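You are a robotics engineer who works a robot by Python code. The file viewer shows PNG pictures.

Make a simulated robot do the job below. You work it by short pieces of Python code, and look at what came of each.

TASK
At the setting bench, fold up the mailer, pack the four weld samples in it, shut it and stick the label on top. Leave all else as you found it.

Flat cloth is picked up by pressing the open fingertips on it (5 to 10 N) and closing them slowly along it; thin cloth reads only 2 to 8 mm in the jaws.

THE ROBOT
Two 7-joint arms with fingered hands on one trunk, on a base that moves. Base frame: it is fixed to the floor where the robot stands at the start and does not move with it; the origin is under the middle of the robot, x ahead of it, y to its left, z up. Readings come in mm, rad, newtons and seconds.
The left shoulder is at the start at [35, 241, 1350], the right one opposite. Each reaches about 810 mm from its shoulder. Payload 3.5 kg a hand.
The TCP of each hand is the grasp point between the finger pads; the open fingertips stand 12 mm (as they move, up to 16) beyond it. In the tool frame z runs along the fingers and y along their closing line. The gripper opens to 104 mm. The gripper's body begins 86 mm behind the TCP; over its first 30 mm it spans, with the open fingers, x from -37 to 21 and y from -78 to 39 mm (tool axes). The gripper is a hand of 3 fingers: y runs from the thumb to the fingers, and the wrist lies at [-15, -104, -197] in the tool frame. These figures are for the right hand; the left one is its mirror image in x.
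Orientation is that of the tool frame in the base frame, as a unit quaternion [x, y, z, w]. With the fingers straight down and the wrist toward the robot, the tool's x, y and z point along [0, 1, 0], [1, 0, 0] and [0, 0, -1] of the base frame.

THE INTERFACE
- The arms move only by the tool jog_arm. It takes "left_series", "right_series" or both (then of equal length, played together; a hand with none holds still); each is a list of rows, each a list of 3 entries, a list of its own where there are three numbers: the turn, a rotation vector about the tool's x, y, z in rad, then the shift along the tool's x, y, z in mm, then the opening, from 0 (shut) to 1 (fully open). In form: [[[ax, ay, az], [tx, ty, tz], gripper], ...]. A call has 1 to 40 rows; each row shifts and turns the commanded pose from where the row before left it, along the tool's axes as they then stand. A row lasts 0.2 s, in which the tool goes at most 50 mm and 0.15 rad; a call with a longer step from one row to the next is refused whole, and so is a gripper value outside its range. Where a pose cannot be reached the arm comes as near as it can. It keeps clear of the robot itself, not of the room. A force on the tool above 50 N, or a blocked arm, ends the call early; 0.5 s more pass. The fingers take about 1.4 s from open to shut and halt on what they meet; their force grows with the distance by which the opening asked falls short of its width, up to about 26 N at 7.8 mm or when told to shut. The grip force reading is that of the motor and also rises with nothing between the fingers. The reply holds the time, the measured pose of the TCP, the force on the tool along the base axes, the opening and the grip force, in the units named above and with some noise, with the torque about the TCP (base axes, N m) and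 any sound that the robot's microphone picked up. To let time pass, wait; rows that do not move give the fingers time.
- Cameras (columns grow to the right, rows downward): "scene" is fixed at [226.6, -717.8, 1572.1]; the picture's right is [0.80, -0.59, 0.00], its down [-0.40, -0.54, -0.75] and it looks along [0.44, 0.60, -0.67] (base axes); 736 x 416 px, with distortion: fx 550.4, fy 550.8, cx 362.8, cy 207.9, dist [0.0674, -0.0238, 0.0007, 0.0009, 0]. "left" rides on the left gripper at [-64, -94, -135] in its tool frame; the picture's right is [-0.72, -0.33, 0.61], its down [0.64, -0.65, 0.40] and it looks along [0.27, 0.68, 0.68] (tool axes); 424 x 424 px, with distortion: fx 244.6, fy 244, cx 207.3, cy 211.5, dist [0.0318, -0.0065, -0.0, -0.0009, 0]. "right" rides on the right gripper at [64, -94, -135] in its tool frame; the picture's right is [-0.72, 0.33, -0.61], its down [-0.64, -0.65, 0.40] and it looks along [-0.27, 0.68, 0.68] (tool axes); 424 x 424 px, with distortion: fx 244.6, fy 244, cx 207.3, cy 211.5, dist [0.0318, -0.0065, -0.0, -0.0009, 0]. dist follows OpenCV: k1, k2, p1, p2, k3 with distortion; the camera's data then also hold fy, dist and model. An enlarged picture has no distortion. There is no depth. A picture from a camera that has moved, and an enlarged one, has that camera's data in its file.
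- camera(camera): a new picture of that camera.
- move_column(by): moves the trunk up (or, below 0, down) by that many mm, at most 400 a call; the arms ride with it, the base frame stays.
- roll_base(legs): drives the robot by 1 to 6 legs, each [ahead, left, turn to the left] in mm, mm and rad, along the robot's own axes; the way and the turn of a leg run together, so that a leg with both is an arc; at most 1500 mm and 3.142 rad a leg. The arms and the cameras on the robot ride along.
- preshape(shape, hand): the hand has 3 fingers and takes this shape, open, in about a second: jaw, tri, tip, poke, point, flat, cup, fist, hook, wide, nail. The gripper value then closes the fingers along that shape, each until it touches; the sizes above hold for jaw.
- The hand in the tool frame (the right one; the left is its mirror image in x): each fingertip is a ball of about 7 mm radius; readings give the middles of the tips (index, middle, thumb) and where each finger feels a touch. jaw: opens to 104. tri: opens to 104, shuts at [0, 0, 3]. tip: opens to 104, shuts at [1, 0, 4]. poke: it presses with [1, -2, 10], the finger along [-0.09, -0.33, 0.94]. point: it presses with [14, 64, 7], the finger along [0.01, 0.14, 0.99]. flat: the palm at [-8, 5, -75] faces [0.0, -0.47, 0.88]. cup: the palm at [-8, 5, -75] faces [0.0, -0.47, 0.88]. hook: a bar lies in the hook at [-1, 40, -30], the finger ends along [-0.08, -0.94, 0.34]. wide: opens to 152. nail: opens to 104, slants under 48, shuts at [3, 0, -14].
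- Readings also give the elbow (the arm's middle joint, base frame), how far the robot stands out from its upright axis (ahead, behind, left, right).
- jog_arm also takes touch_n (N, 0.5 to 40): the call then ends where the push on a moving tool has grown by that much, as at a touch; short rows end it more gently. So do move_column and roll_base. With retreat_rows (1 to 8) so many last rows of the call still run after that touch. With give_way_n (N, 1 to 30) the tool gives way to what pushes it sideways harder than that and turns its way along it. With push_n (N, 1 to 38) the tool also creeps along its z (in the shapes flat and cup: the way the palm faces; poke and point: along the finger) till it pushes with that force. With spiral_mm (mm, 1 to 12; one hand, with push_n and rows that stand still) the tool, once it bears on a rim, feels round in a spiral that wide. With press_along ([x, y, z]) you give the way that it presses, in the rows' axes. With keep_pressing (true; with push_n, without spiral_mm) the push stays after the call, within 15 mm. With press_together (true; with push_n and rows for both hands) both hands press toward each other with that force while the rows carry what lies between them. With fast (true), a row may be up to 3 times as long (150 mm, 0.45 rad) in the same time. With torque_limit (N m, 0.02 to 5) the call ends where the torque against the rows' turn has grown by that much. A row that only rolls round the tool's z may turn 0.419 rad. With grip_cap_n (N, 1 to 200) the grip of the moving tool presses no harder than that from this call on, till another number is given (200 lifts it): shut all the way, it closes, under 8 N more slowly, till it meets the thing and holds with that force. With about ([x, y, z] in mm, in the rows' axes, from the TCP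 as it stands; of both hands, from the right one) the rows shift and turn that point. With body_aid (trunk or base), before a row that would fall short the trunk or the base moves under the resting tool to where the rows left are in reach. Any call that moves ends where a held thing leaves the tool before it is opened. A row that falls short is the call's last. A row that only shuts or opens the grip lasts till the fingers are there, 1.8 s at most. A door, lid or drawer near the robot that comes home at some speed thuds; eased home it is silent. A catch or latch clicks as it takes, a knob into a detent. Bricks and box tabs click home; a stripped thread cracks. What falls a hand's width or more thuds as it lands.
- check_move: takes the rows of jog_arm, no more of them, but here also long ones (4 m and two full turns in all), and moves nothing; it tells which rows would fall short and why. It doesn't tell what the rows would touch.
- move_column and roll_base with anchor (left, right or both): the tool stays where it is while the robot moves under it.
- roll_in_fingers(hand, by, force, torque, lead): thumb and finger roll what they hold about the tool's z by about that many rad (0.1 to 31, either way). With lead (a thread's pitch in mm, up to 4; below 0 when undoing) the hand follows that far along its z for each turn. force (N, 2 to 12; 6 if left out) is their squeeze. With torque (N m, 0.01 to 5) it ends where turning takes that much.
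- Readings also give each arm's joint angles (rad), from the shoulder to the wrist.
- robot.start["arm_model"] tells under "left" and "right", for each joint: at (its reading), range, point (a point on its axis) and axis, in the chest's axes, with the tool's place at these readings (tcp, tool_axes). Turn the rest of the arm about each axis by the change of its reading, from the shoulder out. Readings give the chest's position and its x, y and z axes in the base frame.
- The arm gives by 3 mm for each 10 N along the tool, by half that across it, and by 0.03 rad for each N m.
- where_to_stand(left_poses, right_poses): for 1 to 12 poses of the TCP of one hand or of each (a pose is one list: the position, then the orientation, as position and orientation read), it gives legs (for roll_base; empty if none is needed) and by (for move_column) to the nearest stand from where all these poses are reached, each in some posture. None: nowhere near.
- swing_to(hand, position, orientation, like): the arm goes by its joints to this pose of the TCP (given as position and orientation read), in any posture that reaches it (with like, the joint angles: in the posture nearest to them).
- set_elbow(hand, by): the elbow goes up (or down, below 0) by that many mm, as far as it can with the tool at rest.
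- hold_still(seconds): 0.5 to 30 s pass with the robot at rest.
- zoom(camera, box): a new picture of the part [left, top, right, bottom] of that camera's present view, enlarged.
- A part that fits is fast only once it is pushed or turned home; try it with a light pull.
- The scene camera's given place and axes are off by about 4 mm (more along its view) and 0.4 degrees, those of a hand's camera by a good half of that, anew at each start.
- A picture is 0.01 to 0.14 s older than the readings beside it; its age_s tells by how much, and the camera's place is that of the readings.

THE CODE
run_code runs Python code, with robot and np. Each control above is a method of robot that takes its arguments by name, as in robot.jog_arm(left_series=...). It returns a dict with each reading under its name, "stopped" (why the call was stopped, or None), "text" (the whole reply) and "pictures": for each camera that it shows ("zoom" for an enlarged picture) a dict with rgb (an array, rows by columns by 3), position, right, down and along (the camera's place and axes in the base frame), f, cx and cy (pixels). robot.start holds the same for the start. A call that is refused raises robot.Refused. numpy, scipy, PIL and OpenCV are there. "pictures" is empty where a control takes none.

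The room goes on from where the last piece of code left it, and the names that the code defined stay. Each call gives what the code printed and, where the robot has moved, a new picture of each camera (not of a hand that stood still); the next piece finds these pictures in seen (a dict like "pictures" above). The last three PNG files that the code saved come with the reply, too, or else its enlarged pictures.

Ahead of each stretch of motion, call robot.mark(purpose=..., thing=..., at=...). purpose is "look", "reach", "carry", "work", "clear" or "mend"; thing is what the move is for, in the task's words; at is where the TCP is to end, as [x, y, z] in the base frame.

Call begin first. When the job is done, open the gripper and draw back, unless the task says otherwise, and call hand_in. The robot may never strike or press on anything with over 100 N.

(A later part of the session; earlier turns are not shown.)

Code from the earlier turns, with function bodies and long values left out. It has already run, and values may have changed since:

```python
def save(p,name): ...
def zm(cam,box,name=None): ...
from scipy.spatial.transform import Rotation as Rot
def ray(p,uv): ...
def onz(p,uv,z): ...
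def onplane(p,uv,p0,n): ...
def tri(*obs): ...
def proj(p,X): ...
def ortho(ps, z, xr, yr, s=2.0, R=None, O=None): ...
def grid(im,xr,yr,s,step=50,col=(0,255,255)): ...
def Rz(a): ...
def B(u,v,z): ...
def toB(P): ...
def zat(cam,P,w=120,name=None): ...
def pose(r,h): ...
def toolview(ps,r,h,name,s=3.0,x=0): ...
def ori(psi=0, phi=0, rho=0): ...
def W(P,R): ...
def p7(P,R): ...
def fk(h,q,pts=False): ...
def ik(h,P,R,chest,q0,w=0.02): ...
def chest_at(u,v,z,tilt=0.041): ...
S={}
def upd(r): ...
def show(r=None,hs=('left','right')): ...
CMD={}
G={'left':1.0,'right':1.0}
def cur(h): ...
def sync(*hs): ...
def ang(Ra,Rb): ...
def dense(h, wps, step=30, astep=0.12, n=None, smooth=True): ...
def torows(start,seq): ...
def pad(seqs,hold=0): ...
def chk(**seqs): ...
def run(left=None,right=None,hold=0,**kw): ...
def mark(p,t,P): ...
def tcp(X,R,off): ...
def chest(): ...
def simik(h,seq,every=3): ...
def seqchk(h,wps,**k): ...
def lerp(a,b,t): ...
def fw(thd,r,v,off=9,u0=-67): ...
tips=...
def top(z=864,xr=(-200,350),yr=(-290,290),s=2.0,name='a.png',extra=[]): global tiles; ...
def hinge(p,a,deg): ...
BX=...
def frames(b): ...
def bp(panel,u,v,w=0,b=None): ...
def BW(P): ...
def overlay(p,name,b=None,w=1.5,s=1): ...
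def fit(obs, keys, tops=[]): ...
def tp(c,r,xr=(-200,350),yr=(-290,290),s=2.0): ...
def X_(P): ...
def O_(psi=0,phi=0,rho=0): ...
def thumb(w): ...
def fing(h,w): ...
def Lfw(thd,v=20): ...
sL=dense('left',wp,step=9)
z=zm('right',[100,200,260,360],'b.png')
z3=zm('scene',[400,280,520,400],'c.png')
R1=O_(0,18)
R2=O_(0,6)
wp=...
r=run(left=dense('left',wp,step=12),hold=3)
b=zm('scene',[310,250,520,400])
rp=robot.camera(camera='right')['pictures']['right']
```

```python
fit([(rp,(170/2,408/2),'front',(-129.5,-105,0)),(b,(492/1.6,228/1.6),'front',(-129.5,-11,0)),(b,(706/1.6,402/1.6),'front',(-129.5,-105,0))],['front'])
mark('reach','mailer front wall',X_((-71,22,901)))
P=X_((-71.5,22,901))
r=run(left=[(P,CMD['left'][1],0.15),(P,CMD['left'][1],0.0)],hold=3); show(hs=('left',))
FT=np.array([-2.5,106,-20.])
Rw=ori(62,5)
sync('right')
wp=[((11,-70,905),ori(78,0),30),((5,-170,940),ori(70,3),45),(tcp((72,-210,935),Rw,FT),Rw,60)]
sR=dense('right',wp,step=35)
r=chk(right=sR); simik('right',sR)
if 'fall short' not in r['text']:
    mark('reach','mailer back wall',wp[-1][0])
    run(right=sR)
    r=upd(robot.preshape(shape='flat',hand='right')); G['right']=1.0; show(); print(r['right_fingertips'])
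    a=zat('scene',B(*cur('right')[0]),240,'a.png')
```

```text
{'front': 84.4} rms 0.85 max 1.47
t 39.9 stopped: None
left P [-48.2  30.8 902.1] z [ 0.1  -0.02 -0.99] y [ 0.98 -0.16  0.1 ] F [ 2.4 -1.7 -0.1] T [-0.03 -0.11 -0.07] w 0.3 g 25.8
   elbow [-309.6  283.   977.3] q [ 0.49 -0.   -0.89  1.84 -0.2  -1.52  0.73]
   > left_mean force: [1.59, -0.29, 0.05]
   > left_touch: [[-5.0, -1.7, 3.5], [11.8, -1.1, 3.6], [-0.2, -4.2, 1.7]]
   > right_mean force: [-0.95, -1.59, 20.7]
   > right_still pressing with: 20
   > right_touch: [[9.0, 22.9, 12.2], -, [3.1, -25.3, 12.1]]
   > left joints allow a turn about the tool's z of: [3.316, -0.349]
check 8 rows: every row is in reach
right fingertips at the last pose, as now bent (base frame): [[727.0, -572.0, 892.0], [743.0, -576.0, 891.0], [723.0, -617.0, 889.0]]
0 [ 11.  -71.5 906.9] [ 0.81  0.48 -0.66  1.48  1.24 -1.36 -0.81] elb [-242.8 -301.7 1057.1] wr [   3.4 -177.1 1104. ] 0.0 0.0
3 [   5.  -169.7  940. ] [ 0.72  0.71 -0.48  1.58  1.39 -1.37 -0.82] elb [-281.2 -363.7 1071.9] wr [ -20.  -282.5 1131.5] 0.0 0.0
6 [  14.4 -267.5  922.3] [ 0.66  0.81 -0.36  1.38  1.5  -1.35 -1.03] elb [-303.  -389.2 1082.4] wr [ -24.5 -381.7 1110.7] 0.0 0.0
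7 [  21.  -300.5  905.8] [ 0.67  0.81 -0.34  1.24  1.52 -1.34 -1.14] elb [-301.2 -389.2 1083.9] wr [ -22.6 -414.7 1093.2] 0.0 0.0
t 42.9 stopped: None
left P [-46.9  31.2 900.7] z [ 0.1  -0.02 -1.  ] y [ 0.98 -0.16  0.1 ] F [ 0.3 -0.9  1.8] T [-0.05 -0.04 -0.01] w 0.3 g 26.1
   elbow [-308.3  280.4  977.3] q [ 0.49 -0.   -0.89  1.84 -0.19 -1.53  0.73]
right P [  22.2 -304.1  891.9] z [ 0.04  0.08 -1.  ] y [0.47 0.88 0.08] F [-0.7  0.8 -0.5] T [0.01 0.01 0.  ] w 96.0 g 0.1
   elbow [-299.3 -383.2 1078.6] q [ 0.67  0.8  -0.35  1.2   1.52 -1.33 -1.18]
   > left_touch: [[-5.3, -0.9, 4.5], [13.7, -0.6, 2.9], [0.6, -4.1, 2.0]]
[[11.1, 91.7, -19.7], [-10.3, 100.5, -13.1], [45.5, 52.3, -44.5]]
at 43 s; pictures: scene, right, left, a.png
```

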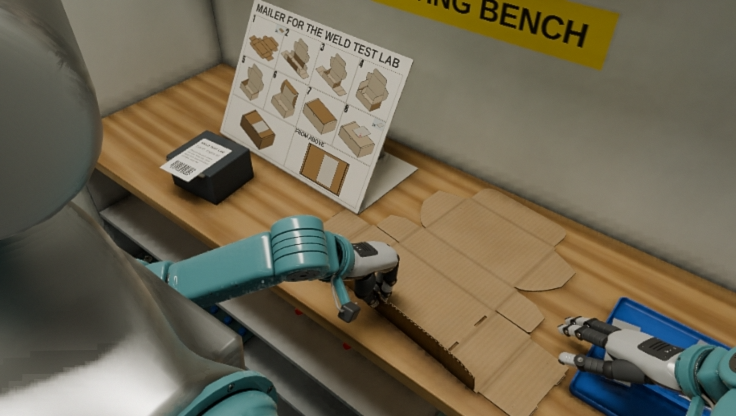

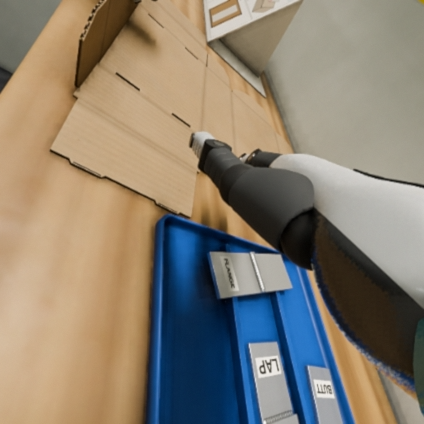

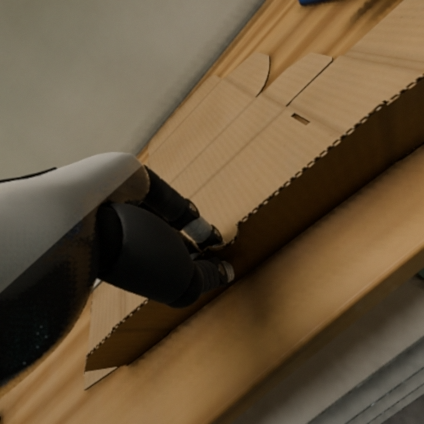

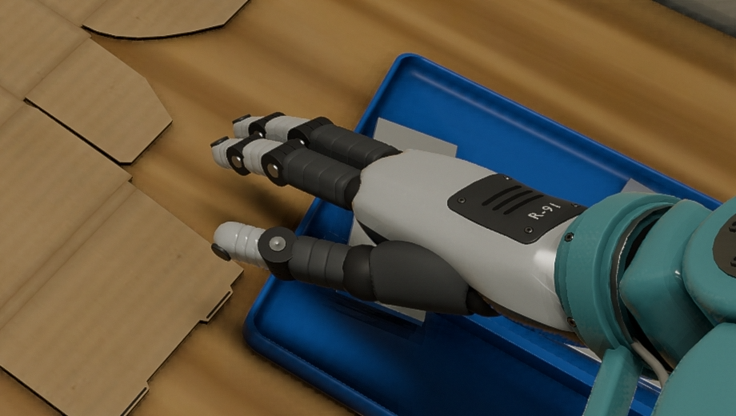

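```python
sync()
FT=np.array([0.5,96,-16.5])   # between the flat hand's two fingertips
AH=np.array([0,0.785,0.62])
def flatR(psi,delta,alpha):
    # fingers point along yaw psi, delta degrees down; alpha: supination (right hand: thumb goes up)
    R=ori(psi,38-delta); a=R@AH
    return Rot.from_rotvec(a/np.linalg.norm(a)*np.radians(alpha)).as_matrix()@R
print('thumb dir',flatR(90,20,0)[:,0],flatR(90,20,90)[:,0])
U0,V0,Y0=-69,10,-2
def T_(P): return Rz(np.radians(Y0))@np.array(P,float)+np.array([U0,V0,0])
Rl=ori(Y0,6)
lift=[(T_((-71.5,22,901))+[55,-2,45],ori(-6,6),0),(T_((-71.5,22,1016)),ori(Y0,4),0)]
Rh=ori(Y0,14)
seqchk('left',lift+[(T_((-71.5,22,903)),Rl,0),(tcp(T_((-15,15,872)),Rh,fing('left',70)),Rh,70)])
Rpath=[((190,-165,886),(62,21,0)),((192,-118,886),(65,21,0)),((180,-116,925),(72,21,10)),((150,-116,965),(85,22,50)),((108,-116,985),(98,22,95)),((85,-95,950),(100,25,100)),((66,-80,918),(100,28,100)),((45,-78,911),(98,34,95)),((29,-78,900),(95,40,90))]
wp=[(tcp(T_(p),flatR(*o),FT),flatR(*o),None) for p,o in Rpath]
ss=seqchk('right',wp); simik('right',ss,2)
```

```text
thumb dir [-1.  0.  0.] [-0.   0.3  0.9]
14 every row is in reach
23 every row is in reach
0 [  43.4 -288.4  868.8] [ 0.72  0.7  -0.36  1.03  1.53 -1.29 -1.3 ] elb [-279.8 -365.1 1072.7] wr [  -5.  -412.6 1048.4] 0.0 0.0
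2 [  72.1 -246.4  842.8] [ 0.78  0.55 -0.34  0.8   1.57 -1.23 -1.48] elb [-253.5 -328.4 1064. ] wr [  13.1 -389.7 1004.1] 0.0 0.0
4 [  82.3 -193.3  842.7] [ 0.82  0.47 -0.38  0.78  1.55 -1.22 -1.47] elb [-238.4 -304.2 1061.8] wr [  32.  -343.4 1000.6] 0.0 0.0
6 [  62.4 -189.9  892.6] [ 0.93  0.49 -0.42  0.75  1.58 -1.44 -1.26] elb [-220.7 -308.9 1086.5] wr [  52.8 -352.5 1045.9] 0.0 0.0
8 [  42.1 -187.4  917.3] [ 1.01  0.48 -0.45  0.67  1.59 -1.59 -1.08] elb [-207.6 -305.6 1102.7] wr [  64.7 -356.1 1062.3] 0.0 0.0
10 [  22.7 -185.1  936.9] [ 1.09  0.45 -0.47  0.51  1.6  -1.72 -0.95] elb [-192.5 -296.  1120.6] wr [  74.5 -360.1 1066.2] 0.0 0.0
12 [   6.9 -183.1  960.6] [ 1.19  0.4  -0.5   0.33  1.59 -1.85 -0.82] elb [-176.6 -283.2 1143.1] wr [  82.8 -361.3 1072.4] 0.0 0.0
14 [  -5.2 -181.7  989.6] [ 1.27  0.37 -0.51  0.2   1.57 -1.95 -0.66] elb [-165.7 -273.6 1163.4] wr [  87.9 -361.3 1083.6] 1.2 0.3
16 [ -18.7 -179.5 1011.2] [ 1.33  0.42 -1.25  0.2   2.3  -1.98 -0.46] elb [-166.1 -274.3 1162.9] wr [  87.7 -361.3 1083. ] 1.9 0.5
18 [ -40.9 -163.  1000.6] [ 1.37  0.54 -1.79  0.52  2.81 -1.81 -0.31] elb [-180.4 -309.  1164.1] wr [  76.7 -344.  1059.1] 0.0 0.0
20 [ -70.5 -134.3  958. ] [ 1.36  0.65 -1.84  0.88  2.75 -1.53 -0.25] elb [-197.6 -338.9 1164.6] wr [  47.3 -309.4 1032.1] 0.0 0.0
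22 [-110.6 -125.1  941.7] [ 1.47  0.86 -1.92  1.38  2.53 -1.16 -0.12] elb [-227.2 -387.8 1198.1] wr [  -6.5 -282.1 1062.3] 0.0 0.0
at 43 s; pictures: scene
```

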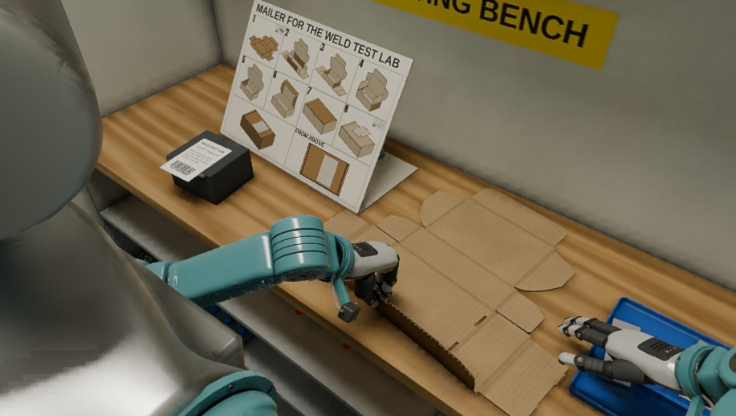

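```python
lift=[(T_((-71.5,22,901))+[60,-3,35],ori(-7,6),0),(T_((-71.5,22,1012)),ori(Y0,4),0)]
mark('carry','mailer',lift[-1][0])
r=run(left=dense('left',lift,step=20),hold=2); show()
BX.update(u=-75,v=10,yaw=-2,pitch=-17,z=950)
sp=zm('scene',[280,160,640,416]); overlay(sp,'a.png',s=1.6)
rp=robot.camera(camera='right')['pictures']['right']; overlay(rp,'b.png',s=2)
```

```text
t 47.3 stopped: None
left P [-141.    36.8 1013.1] z [ 0.07 -0.   -1.  ] y [ 1.   -0.03  0.07] F [ 0.4 -1.1 -0.3] T [ 0.01 -0.    0.02] w 0.3 g 26.1
   elbow [-137.5  302.1 1264.1] q [ 1.74  0.08 -1.8   2.21  0.88 -1.73  2.12]
right P [  22.4 -304.1  891.8] z [ 0.04  0.08 -1.  ] y [0.47 0.88 0.08] F [ 1.2 -0.  -0.6] T [-0.04 -0.01 -0.02] w 0.0 g 0.1
   elbow [-300.3 -388.1 1081.2] q [ 0.67  0.8  -0.35  1.2   1.52 -1.33 -1.17]
   > left_mean force: [-0.2, 0.07, -0.41]
   > left_touch: [[-5.6, -1.6, 2.8], [12.7, -0.9, 2.0], [1.3, -3.7, 2.9]]
   > right_mean force: [-0.02, 0.2, 0.0]
   > left joints allow a turn about the tool's z of: [1.396, -1.047]
at 47 s; pictures: scene, right, left, a.png, b.png
```

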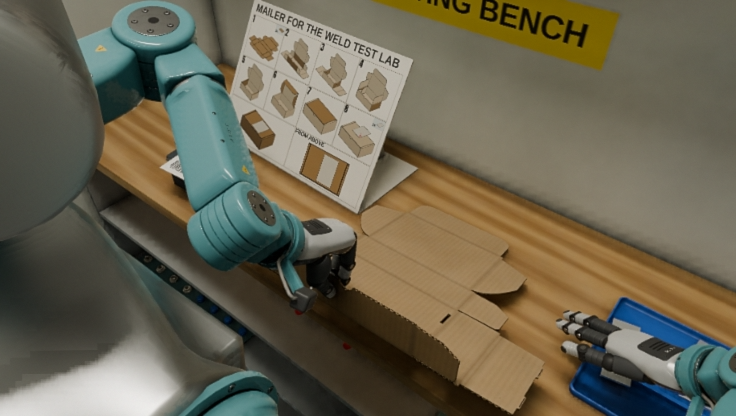

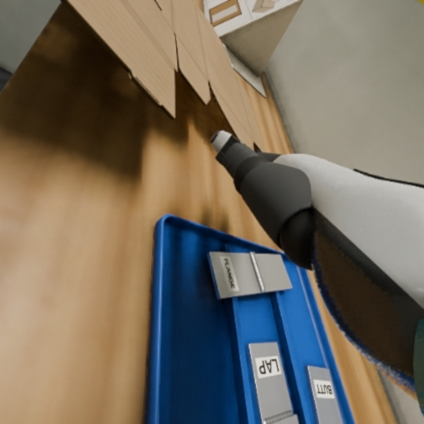

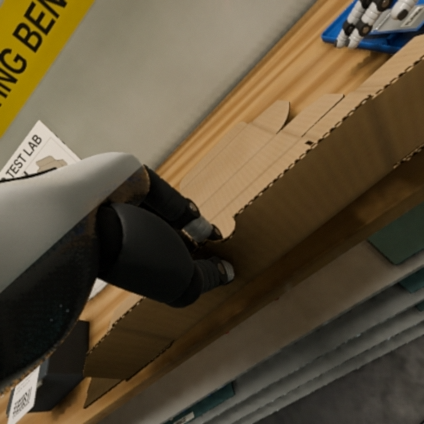

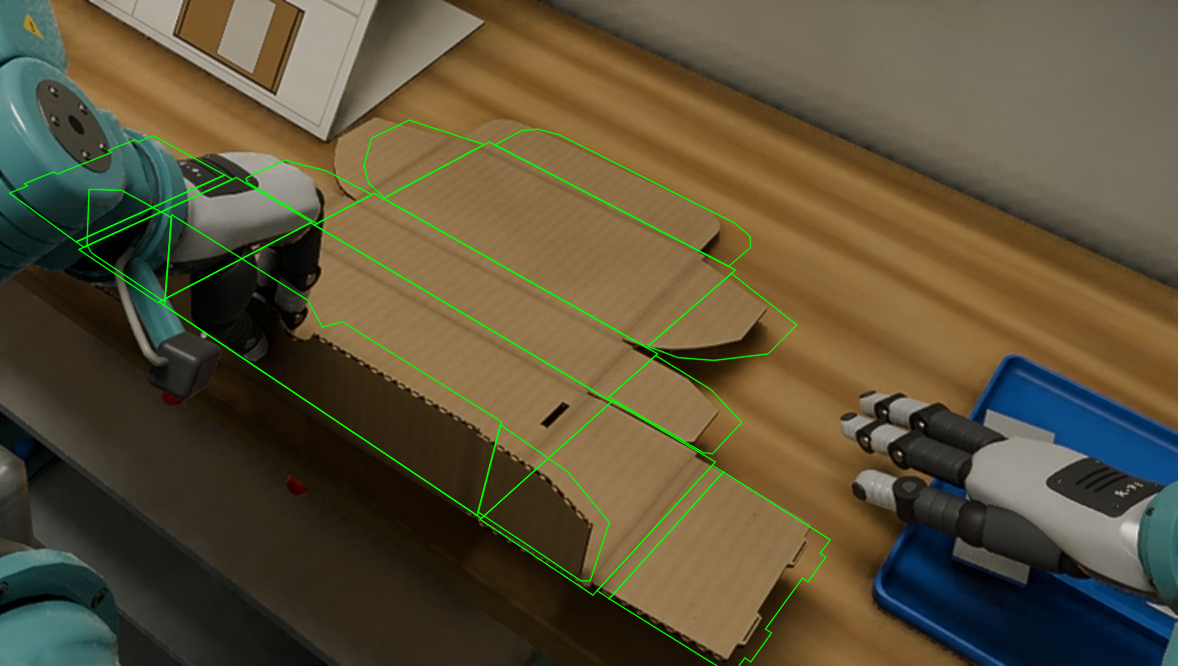

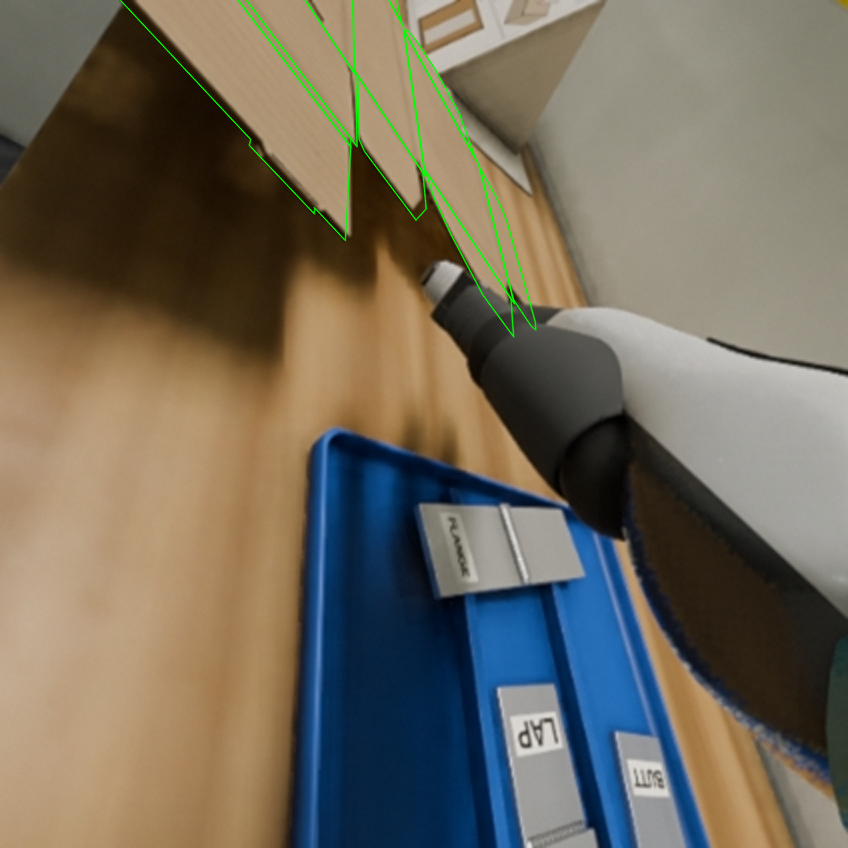

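```python
lp=seen['left']
def sc(x,y,s=1.6): return ((x+.5)/s-.5,(y+.5)/s-.5)
obs=[(sp,sc(765,310),'wingR',(234,-151,1.5)),(sp,sc(741,338),'wingR',(188,-151,1.5)),(sp,sc(716,412),'earBR',(112,-167,1.5)),(sp,sc(810,525),'inR',(61,-238.5,1.5)),(sp,sc(727,657),'inR',(-61,-238.5,1.5)),
(sp,sc(377,118),'wingL',(234,151,1.5)),(sp,sc(556,414),'floor',(35,-101.5,1.5)),(sp,sc(317,336),'front',(-129.5,-11,0)),(sp,sc(703,257),'lid',(259.5,-97.5,1.5)),
(rp,(349/2,236/2),'inR',(61,-238.5,1.5)),(rp,(421/2,203/2),'earBR',(112,-167,1.5)),(lp,(310,142),'floor',(35,-101.5,1.5)),(lp,(289,101),'wingR',(234,-151,1.5)),(lp,(236,215),'front',(-129.5,-11,0))]
fit(obs,['u','v','z','yaw','pitch','roll','back','lid','front'])
overlay(sp,'a.png',s=1.6); overlay(lp,'b.png',s=2)
for q in [('wingR',188,-151),('wingR',234,-151),('wingR',153,-131),('wingR',190,-118),('earBR',112,-167),('earBR',125,-142),('inR',61,-238),('tuck',317,0),('floor',-67,0)]: print(q,bp(*q,-1.5))
print(S['r']['right_fingertips'],tips('right'))
```

```text
{'u': -81.6, 'v': 16.5, 'z': 955.1, 'yaw': 0.8, 'pitch': -18.6, 'roll': 1.3, 'back': 4.1, 'lid': -6.0, 'front': 71.1} rms 2.78 max 10.97
('wingR', 188, -151) [  97.8 -132.   893.1]
('wingR', 234, -151) [ 140.9 -131.3  877.1]
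('wingR', 153, -131) [  64.9 -112.5  905.8]
('wingR', 190, -118) [ 99.5 -98.9 893.2]
('earBR', 112, -167) [  26.3 -149.   917.4]
('earBR', 125, -142) [  38.7 -123.9  914.8]
('inR', 61, -238) [ -22.6 -220.6  929. ]
('tuck', 317, 0) [217.7  20.8 851.5]
('floor', -67, 0) [-145.6   15.6  975.1]
[[11.2, 96.4, -23.8], [-10.6, 105.8, -19.3], [41.2, 56.0, -47.2]] [[  56.9 -215.9  923.7]
 [  80.7 -217.5  919.9]
 [  10.6 -239.1  943.7]]
at 47 s; pictures: a.png, b.png
```

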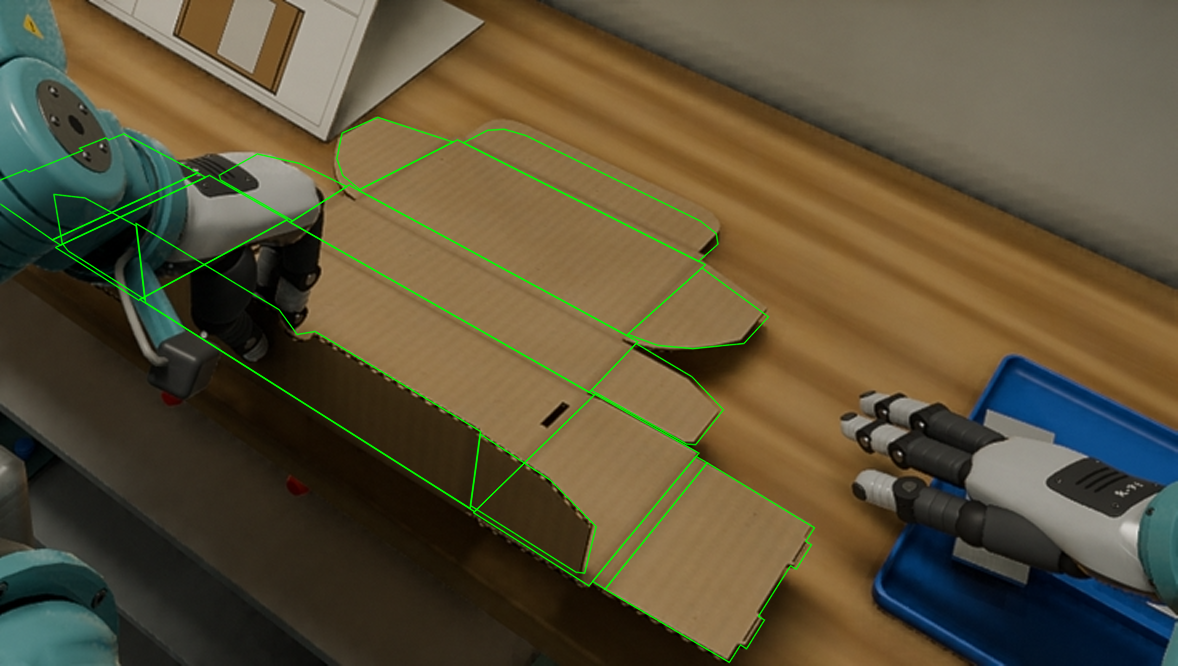

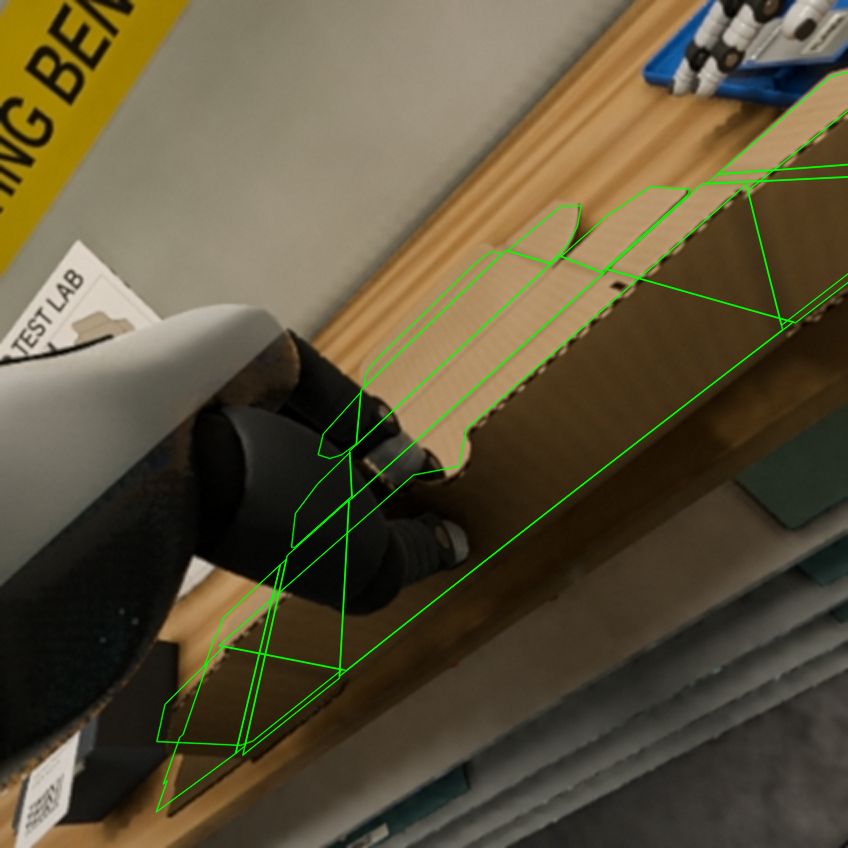

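```python
FT=np.array([0.3,101,-21.5])
def FR(p,o): R=flatR(*o); return (tcp(p,R,FT),R,None)
wp=[FR((70,-172,892),(62,27,0)),FR((76,-140,881),(64,24,0)),FR((90,-98,879),(66,23,0))]
sR=dense('right',wp,step=18)
mark('reach','mailer lid',wp[-1][0])
r=run(right=sR,hold=1); show(); print(tips('right'))
sp=zm('scene',[380,190,640,380],'a.png')
```

```text
t 49.7 stopped: None
left P [-141.1   36.8 1013.1] z [ 0.07 -0.   -1.  ] y [ 1.   -0.03  0.07] F [-0.2  0.5 -0.5] T [-0.03 -0.01  0.  ] w 0.3 g 26.1
   elbow [-137.5  302.1 1264.1] q [ 1.74  0.08 -1.8   2.21  0.88 -1.73  2.12]
right P [  51.6 -176.7  833.4] z [ 0.1   0.24 -0.97] y [0.38 0.88 0.26] F [-0.5  0.3 -0.3] T [0.02 0.   0.01] w 0.0 g 0.1
   elbow [-273.6 -318.2 1036.8] q [ 0.67  0.52 -0.39  1.05  1.51 -1.17 -1.33]
   > left_touch: [[-6.2, -0.3, 3.2], [11.4, -2.0, 3.0], [1.1, -3.7, 3.7]]
   > right joints allow a turn about the tool's z of: [3.665, -0.524]
[[  76.   -92.7  881.7]
 [ 100.1  -92.   879.8]
 [  30.5 -122.1  893.7]]
at 50 s; pictures: scene, right, a.png
```

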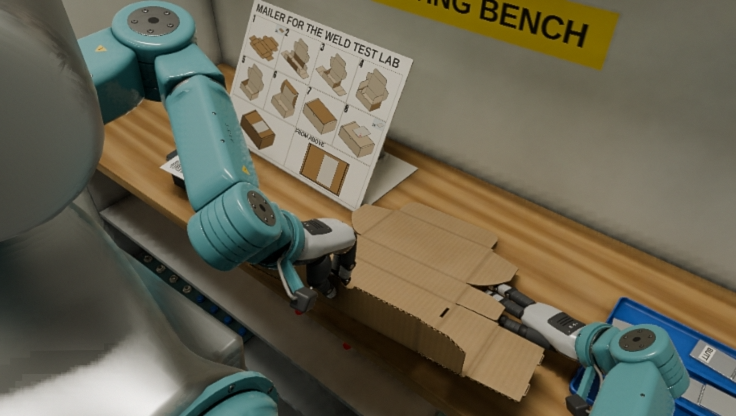

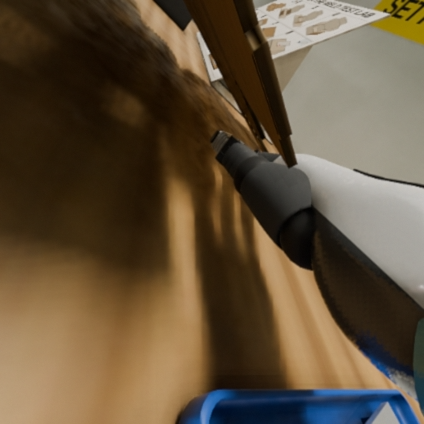

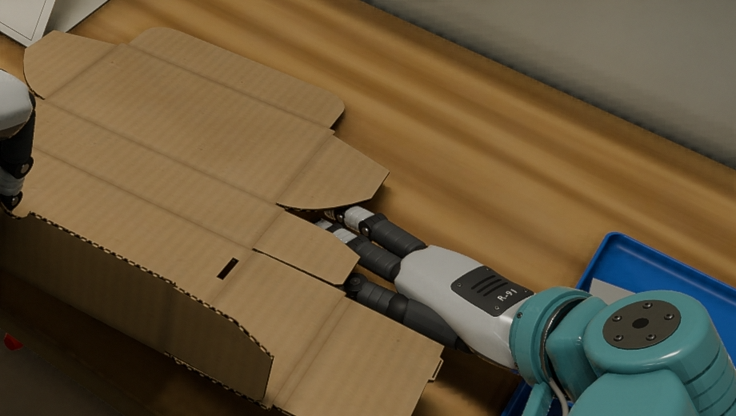

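```python
lp=robot.camera(camera='left')['pictures']['left']; rp=seen['right']
zl=zm('left',[200,20,424,244],'b.png')
sp2=zm('scene',[330,180,600,416],'c.png')
obs=[(sp,(389,171),'wingR',(234,-151,1.5)),(sp,(371,197),'wingR',(188,-151,1.5)),(sp,(360,256),'earBR',(112,-167,1.5)),(sp,(444,345),'inR',(61,-238.5,1.5)),
(sp,(54,31),'wingL',(234,151,1.5)),(sp,(228,268),'floor',(35,-101.5,1.5)),(sp,(30,213),'front',(-129.5,-11,0)),(sp,(332,130),'lid',(259.5,-97.5,1.5)),(rp,(296,165),'inR',(61,-238.5,0))]
fit(obs,['u','v','z','yaw','pitch','roll','front']); overlay(sp2,'a.png',s=1.6); overlay(zl,'b.png',s=2)
```

```text
{'u': -80.5, 'v': 21.7, 'z': 948.5, 'yaw': 5.2, 'pitch': -16.9, 'roll': 0.2, 'front': 77.8} rms 0.83 max 2.02
at 50 s; pictures: c.png, a.png, b.png
```

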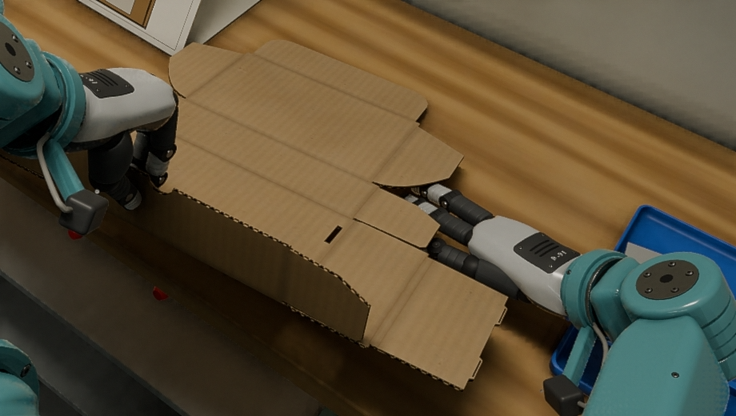

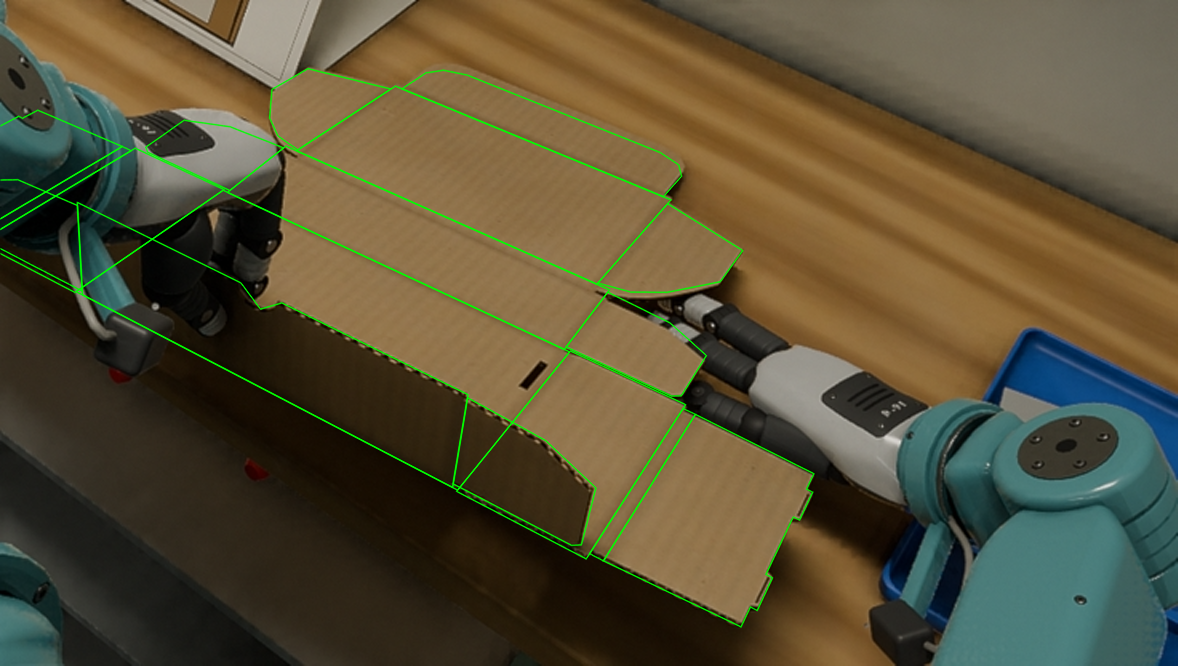

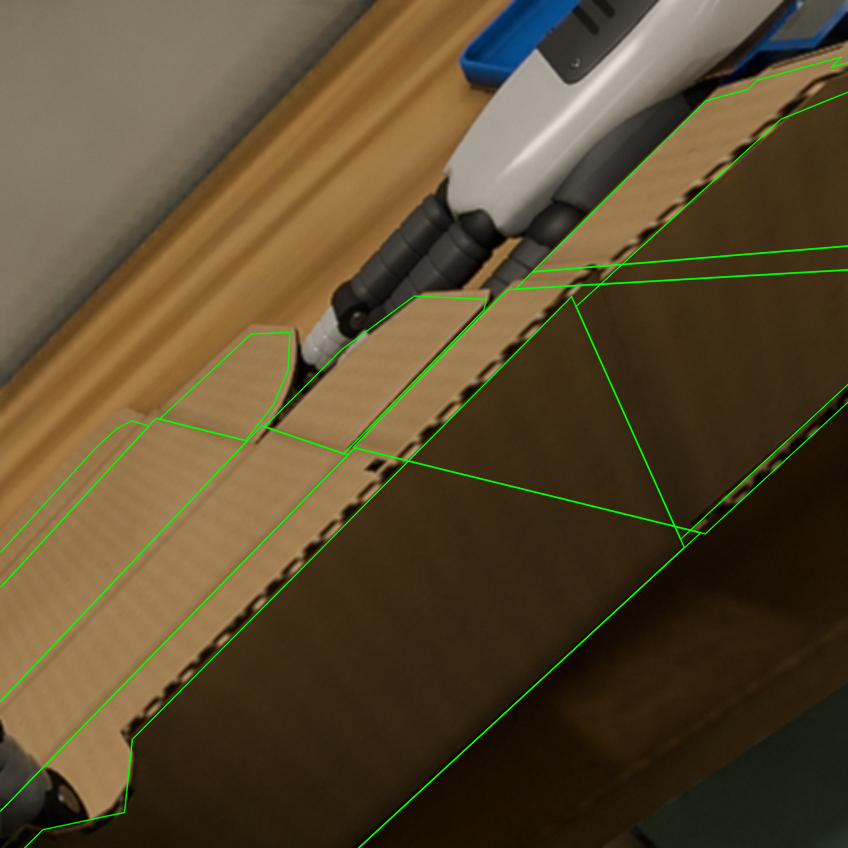

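```python
wpR=[FR((98,-94,897),(67,16,0)),FR((108,-96,912),(69,11,0)),FR((116,-100,918),(70,10,0))]
P0=CMD['left'][0]; Pe=T_((-71.5,22,903.5))
wpL=[(P0+[1,-1,-8],ori(-3,4),0),(P0*0.55+Pe*0.45,ori(-4,5),0),(Pe,ori(-4,6),0)]
sR=dense('right',wpR,n=9); sL=dense('left',wpL,n=12)
r=chk(left=sL,right=sR)
if 'fall short' not in r['text']:
    mark('carry','mailer',Pe)
    r=run(sL,sR,hold=2); show(); print(tips('right'))
    BX.update(u=-69,v=12,yaw=-2,pitch=13,z=878,roll=0,back=0,lid=-4,front=84)
    sp=zm('scene',[280,160,640,416]); overlay(sp,'a.png',s=1.6)
    lp=robot.camera(camera='left')['pictures']['left']; overlay(lp,'b.png',s=2)
```

```text
check 12 rows: every row is in reach
left fingertips at the last pose, as now bent (base frame): [[484.0, -324.0, 900.0], [480.0, -306.0, 901.0], [471.0, -320.0, 901.0]]
right fingertips at the last pose, as now bent (base frame): [[748.0, -377.0, 921.0], [772.0, -368.0, 921.0], [716.0, -422.0, 922.0]]
t 52.6 stopped: None
left P [-139.4   34.6  901.9] z [ 0.11 -0.01 -0.99] y [ 0.99 -0.07  0.11] F [ 0.3 -1.   0.9] T [-0.05 -0.05 -0.01] w 0.3 g 26.0
   elbow [-141.8  285.9 1200.6] q [ 1.54  0.02 -2.08  2.08  0.56 -1.62  2.2 ]
right P [  88.1 -171.2  854.1] z [ 0.15  0.45 -0.88] y [0.3  0.83 0.47] F [ 0.4 -0.2 -0.9] T [-0.03  0.01 -0.01] w 0.0 g 0.0
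   elbow [-212.1 -280.8 1079.6] q [ 0.93  0.38 -0.3   0.46  1.68 -1.34 -1.77]
   > left_mean force: [0.09, -0.01, 0.57]
   > left_touch: [[-6.6, 0.5, 4.3], [10.8, -2.9, 1.8], [0.4, -4.1, 1.5]]
   > right_mean force: [0.23, 0.14, -0.16]
   > right_touch: [-, -, [47.8, 62.2, -49.7]]
   > left joints allow a turn about the tool's z of: [6.283, -1.047]
   > right joints allow a turn about the tool's z of: [3.491, 0.0]
[[ 102.1  -97.8  920.4]
 [ 126.9  -94.8  922. ]
 [  60.3 -131.2  922.8]]
at 53 s; pictures: scene, right, left, a.png, b.png
```

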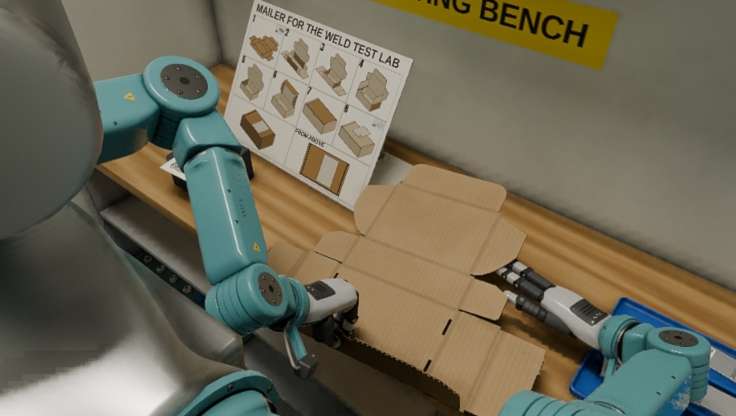

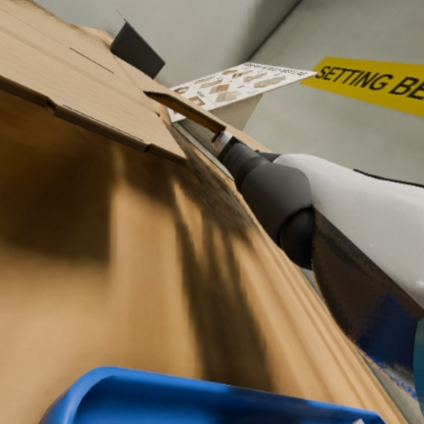

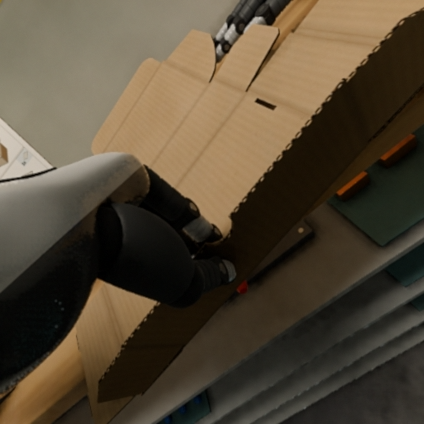

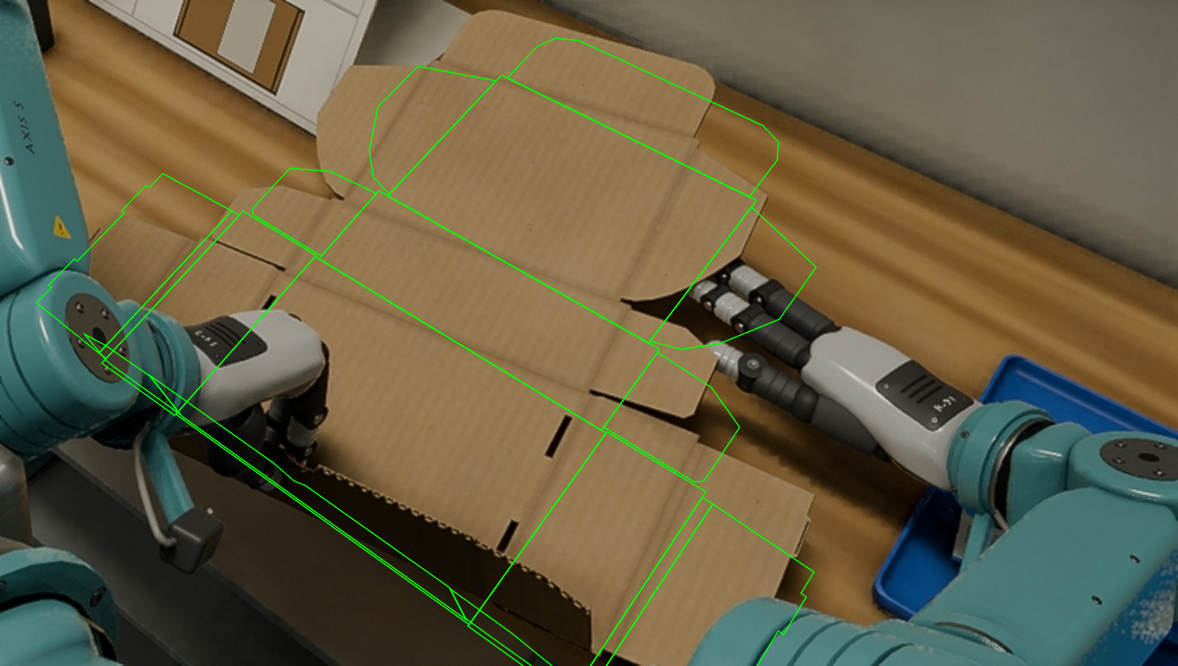

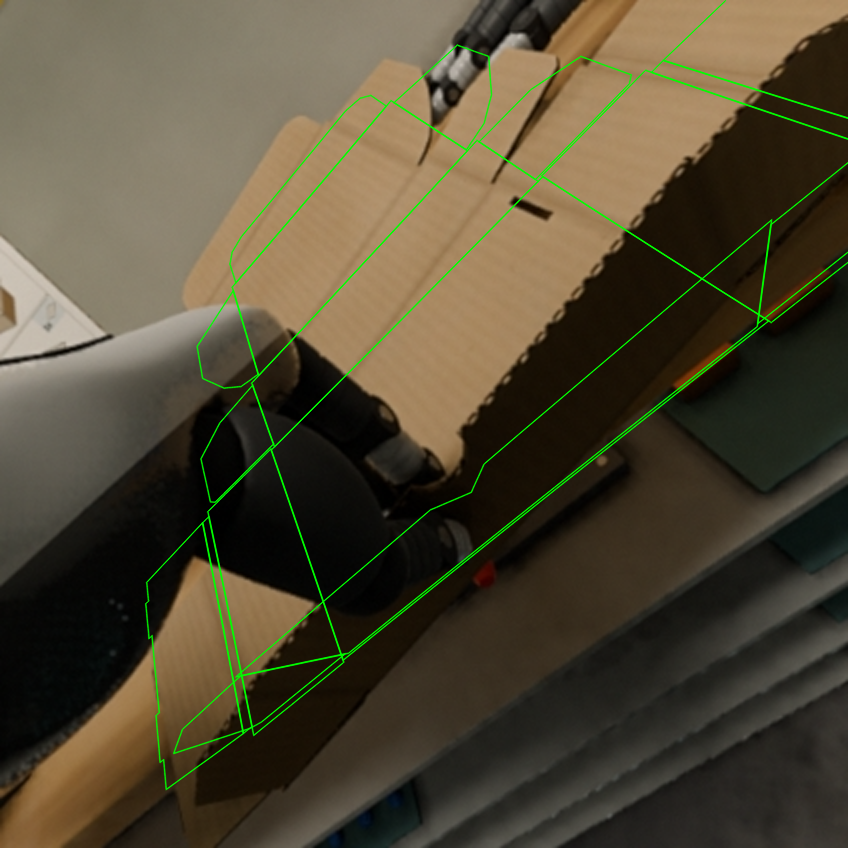

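```python
rp=seen['right']
obs=[(sp,sc(767,195),'wingR',(234,-151,1.5)),(sp,sc(741,253),'wingR',(188,-151,1.5)),(sp,sc(814,496),'inR',(61,-238.5,1.5)),
(sp,sc(350,66),'wingL',(234,151,1.5)),(sp,sc(559,437),'floor',(35,-101.5,1.5)),(sp,sc(698,139),'lid',(259.5,-97.5,1.5)),(sp,sc(698,434),'sideR',(68,-171,1.5)),(sp,sc(130,221),'inL',(61,238.5,1.5)),(sp,sc(622,299),'lid',(131,-97.5,1.5)),
(rp,(187,160),'inR',(61,-238.5,1.5)),(lp,sc(531,209,2),'floor',(35,-101.5,1.5)),(lp,sc(386,59,2),'wingR',(234,-151,1.5)),(lp,sc(420,66,2),'wingR',(188,-151,1.5)),(lp,sc(466,430,2),'front',(-129.5,-11,0)),(lp,sc(332,124,2),'lid',(259.5,-97.5,1.5)),(sp,sc(716,357),'earBR',(112,-167,1.5))]
fit(obs,['u','v','z','yaw','pitch','roll','front','back','lid','wingR','earBR']); overlay(sp,'a.png',s=1.6); overlay(lp,'b.png',s=2)
for q in [('wingR',188,-151),('wingR',234,-151),('wingR',153,-131),('wingR',190,-118),('earBR',112,-167),('earBR',125,-142),('inL',61,238),('inL',-61,238),('wingL',234,151),('wingL',188,151),('floor',-67,108),('floor',-67,-108),('floor',-15,15)]: print(q,bp(*q,-1.5))
for t in tips('right'): print(np.linalg.solve(frames(BX)['lid'],np.r_[t,1]))
```

```text
{'u': -69.4, 'v': 17.1, 'z': 875.0, 'yaw': 6.4, 'pitch': 11.4, 'roll': -6.1, 'front': 95.9, 'back': 10.9, 'lid': -10.2, 'wingR': 0.2, 'earBR': 11.6} rms 1.24 max 3.33
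('wingR', 188, -151) [ 124.  -111.   938.5]
('wingR', 234, -151) [ 168.7 -105.9  948.1]
('wingR', 153, -131) [ 88.2 -95.1 929.1]
('wingR', 190, -118) [123.  -78.1 935.4]
('earBR', 112, -167) [  47.9 -133.8  932.5]
('earBR', 125, -142) [  59.6 -108.2  930.3]
('inL', 61, 238) [-31.2 259.4 860.8]
('inL', -61, 238) [-150.   246.1  836.8]
('wingL', 234, 151) [141.4 193.2 916.6]
('wingL', 188, 151) [ 96.7 188.1 907. ]
('floor', -67, 108) [-144.1  116.6  849.1]
('floor', -67, -108) [-124.6  -97.3  871.5]
('floor', -15, 15) [-85.   30.2 869. ]
[ 164.4 -134.   -13.1    1. ]
[ 189.1 -133.5  -16.6    1. ]
[ 120.6 -163.6   -4.3    1. ]
at 53 s; pictures: a.png, b.png
```

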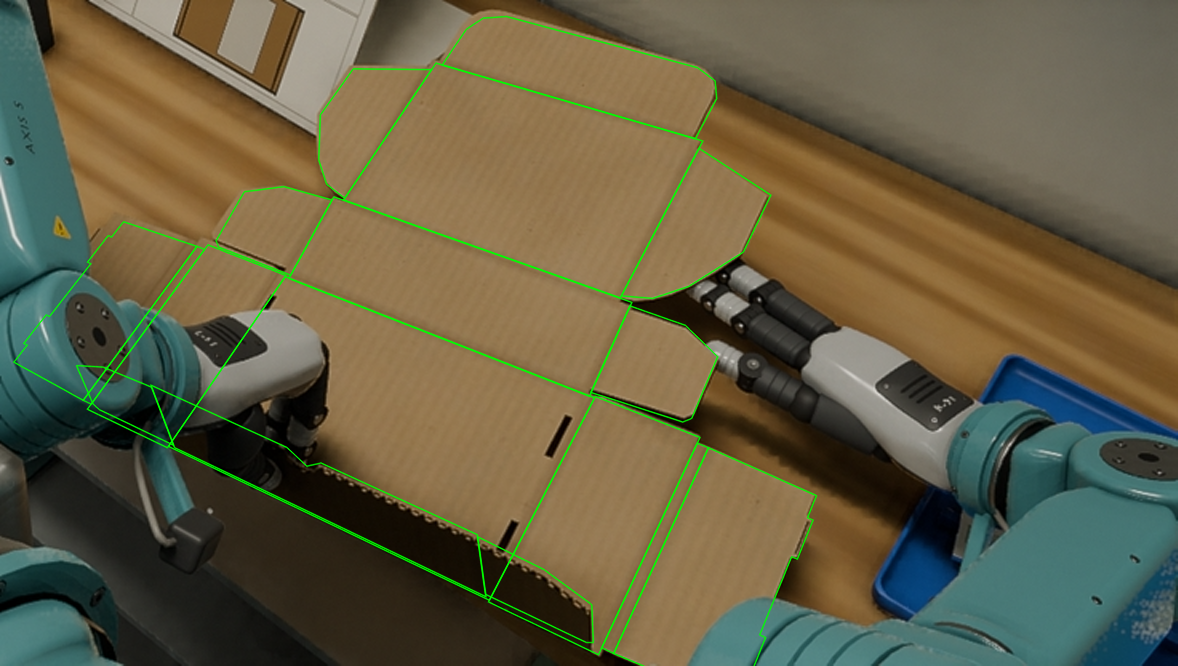

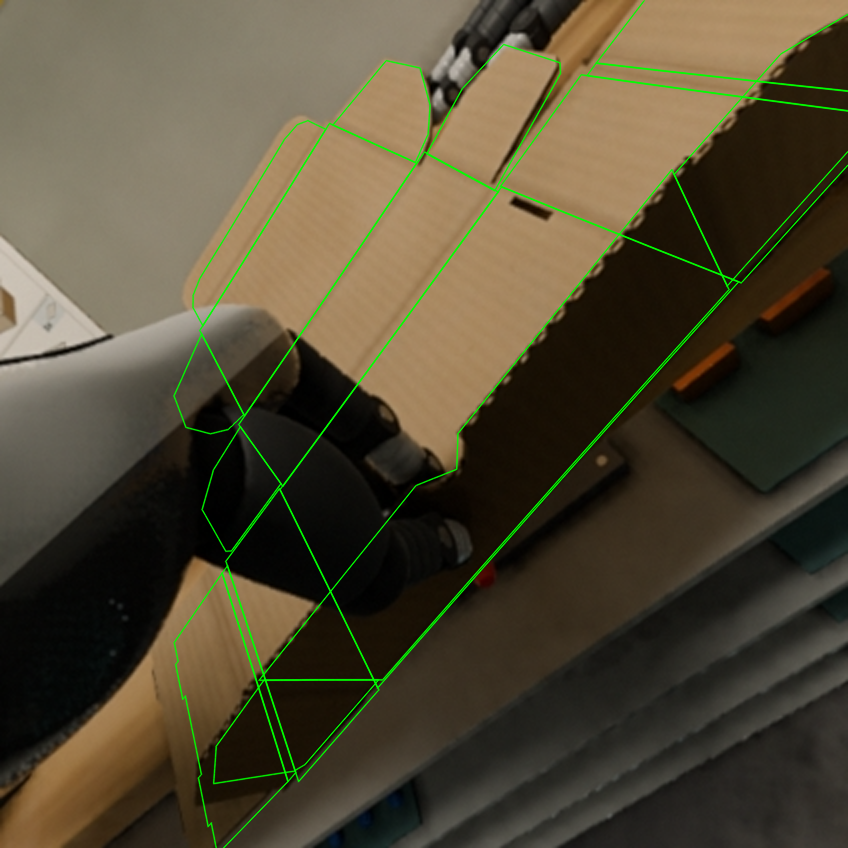

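```python
U0,V0,Y0=-69,44,-2
Pe=T_((-71.5,22,904))
mark('carry','mailer',Pe)
r=run(left=dense('left',[(Pe,ori(-3,6),0)],step=8),hold=2); show(hs=('left',))
BX.update(u=U0,v=V0,yaw=-1.5)
sp=zm('scene',[280,160,640,416]); overlay(sp,'a.png',s=1.6)
lp=robot.camera(camera='left')['pictures']['left']; overlay(lp,'b.png',s=2)
```

```text
t 54.1 stopped: None
left P [-142.1   68.4  903.9] z [ 0.11 -0.   -0.99] y [ 0.99 -0.05  0.11] F [-0.9 -0.4 -0.4] T [-0.01  0.02  0.  ] w 0.3 g 26.0
   elbow [-141.1  318.6 1189.1] q [ 1.52  0.14 -2.08  2.18  0.49 -1.67  2.19]
   > left_mean force: [-0.64, -0.25, -0.46]
   > left_touch: [[-6.6, -1.0, 2.6], [11.6, -3.4, 2.3], [0.4, -5.1, 1.5]]
   > right_mean force: [-0.26, -0.07, -0.36]
   > left joints allow a turn about the tool's z of: [6.283, -1.047]
at 54 s; pictures: scene, left, a.png, b.png
```

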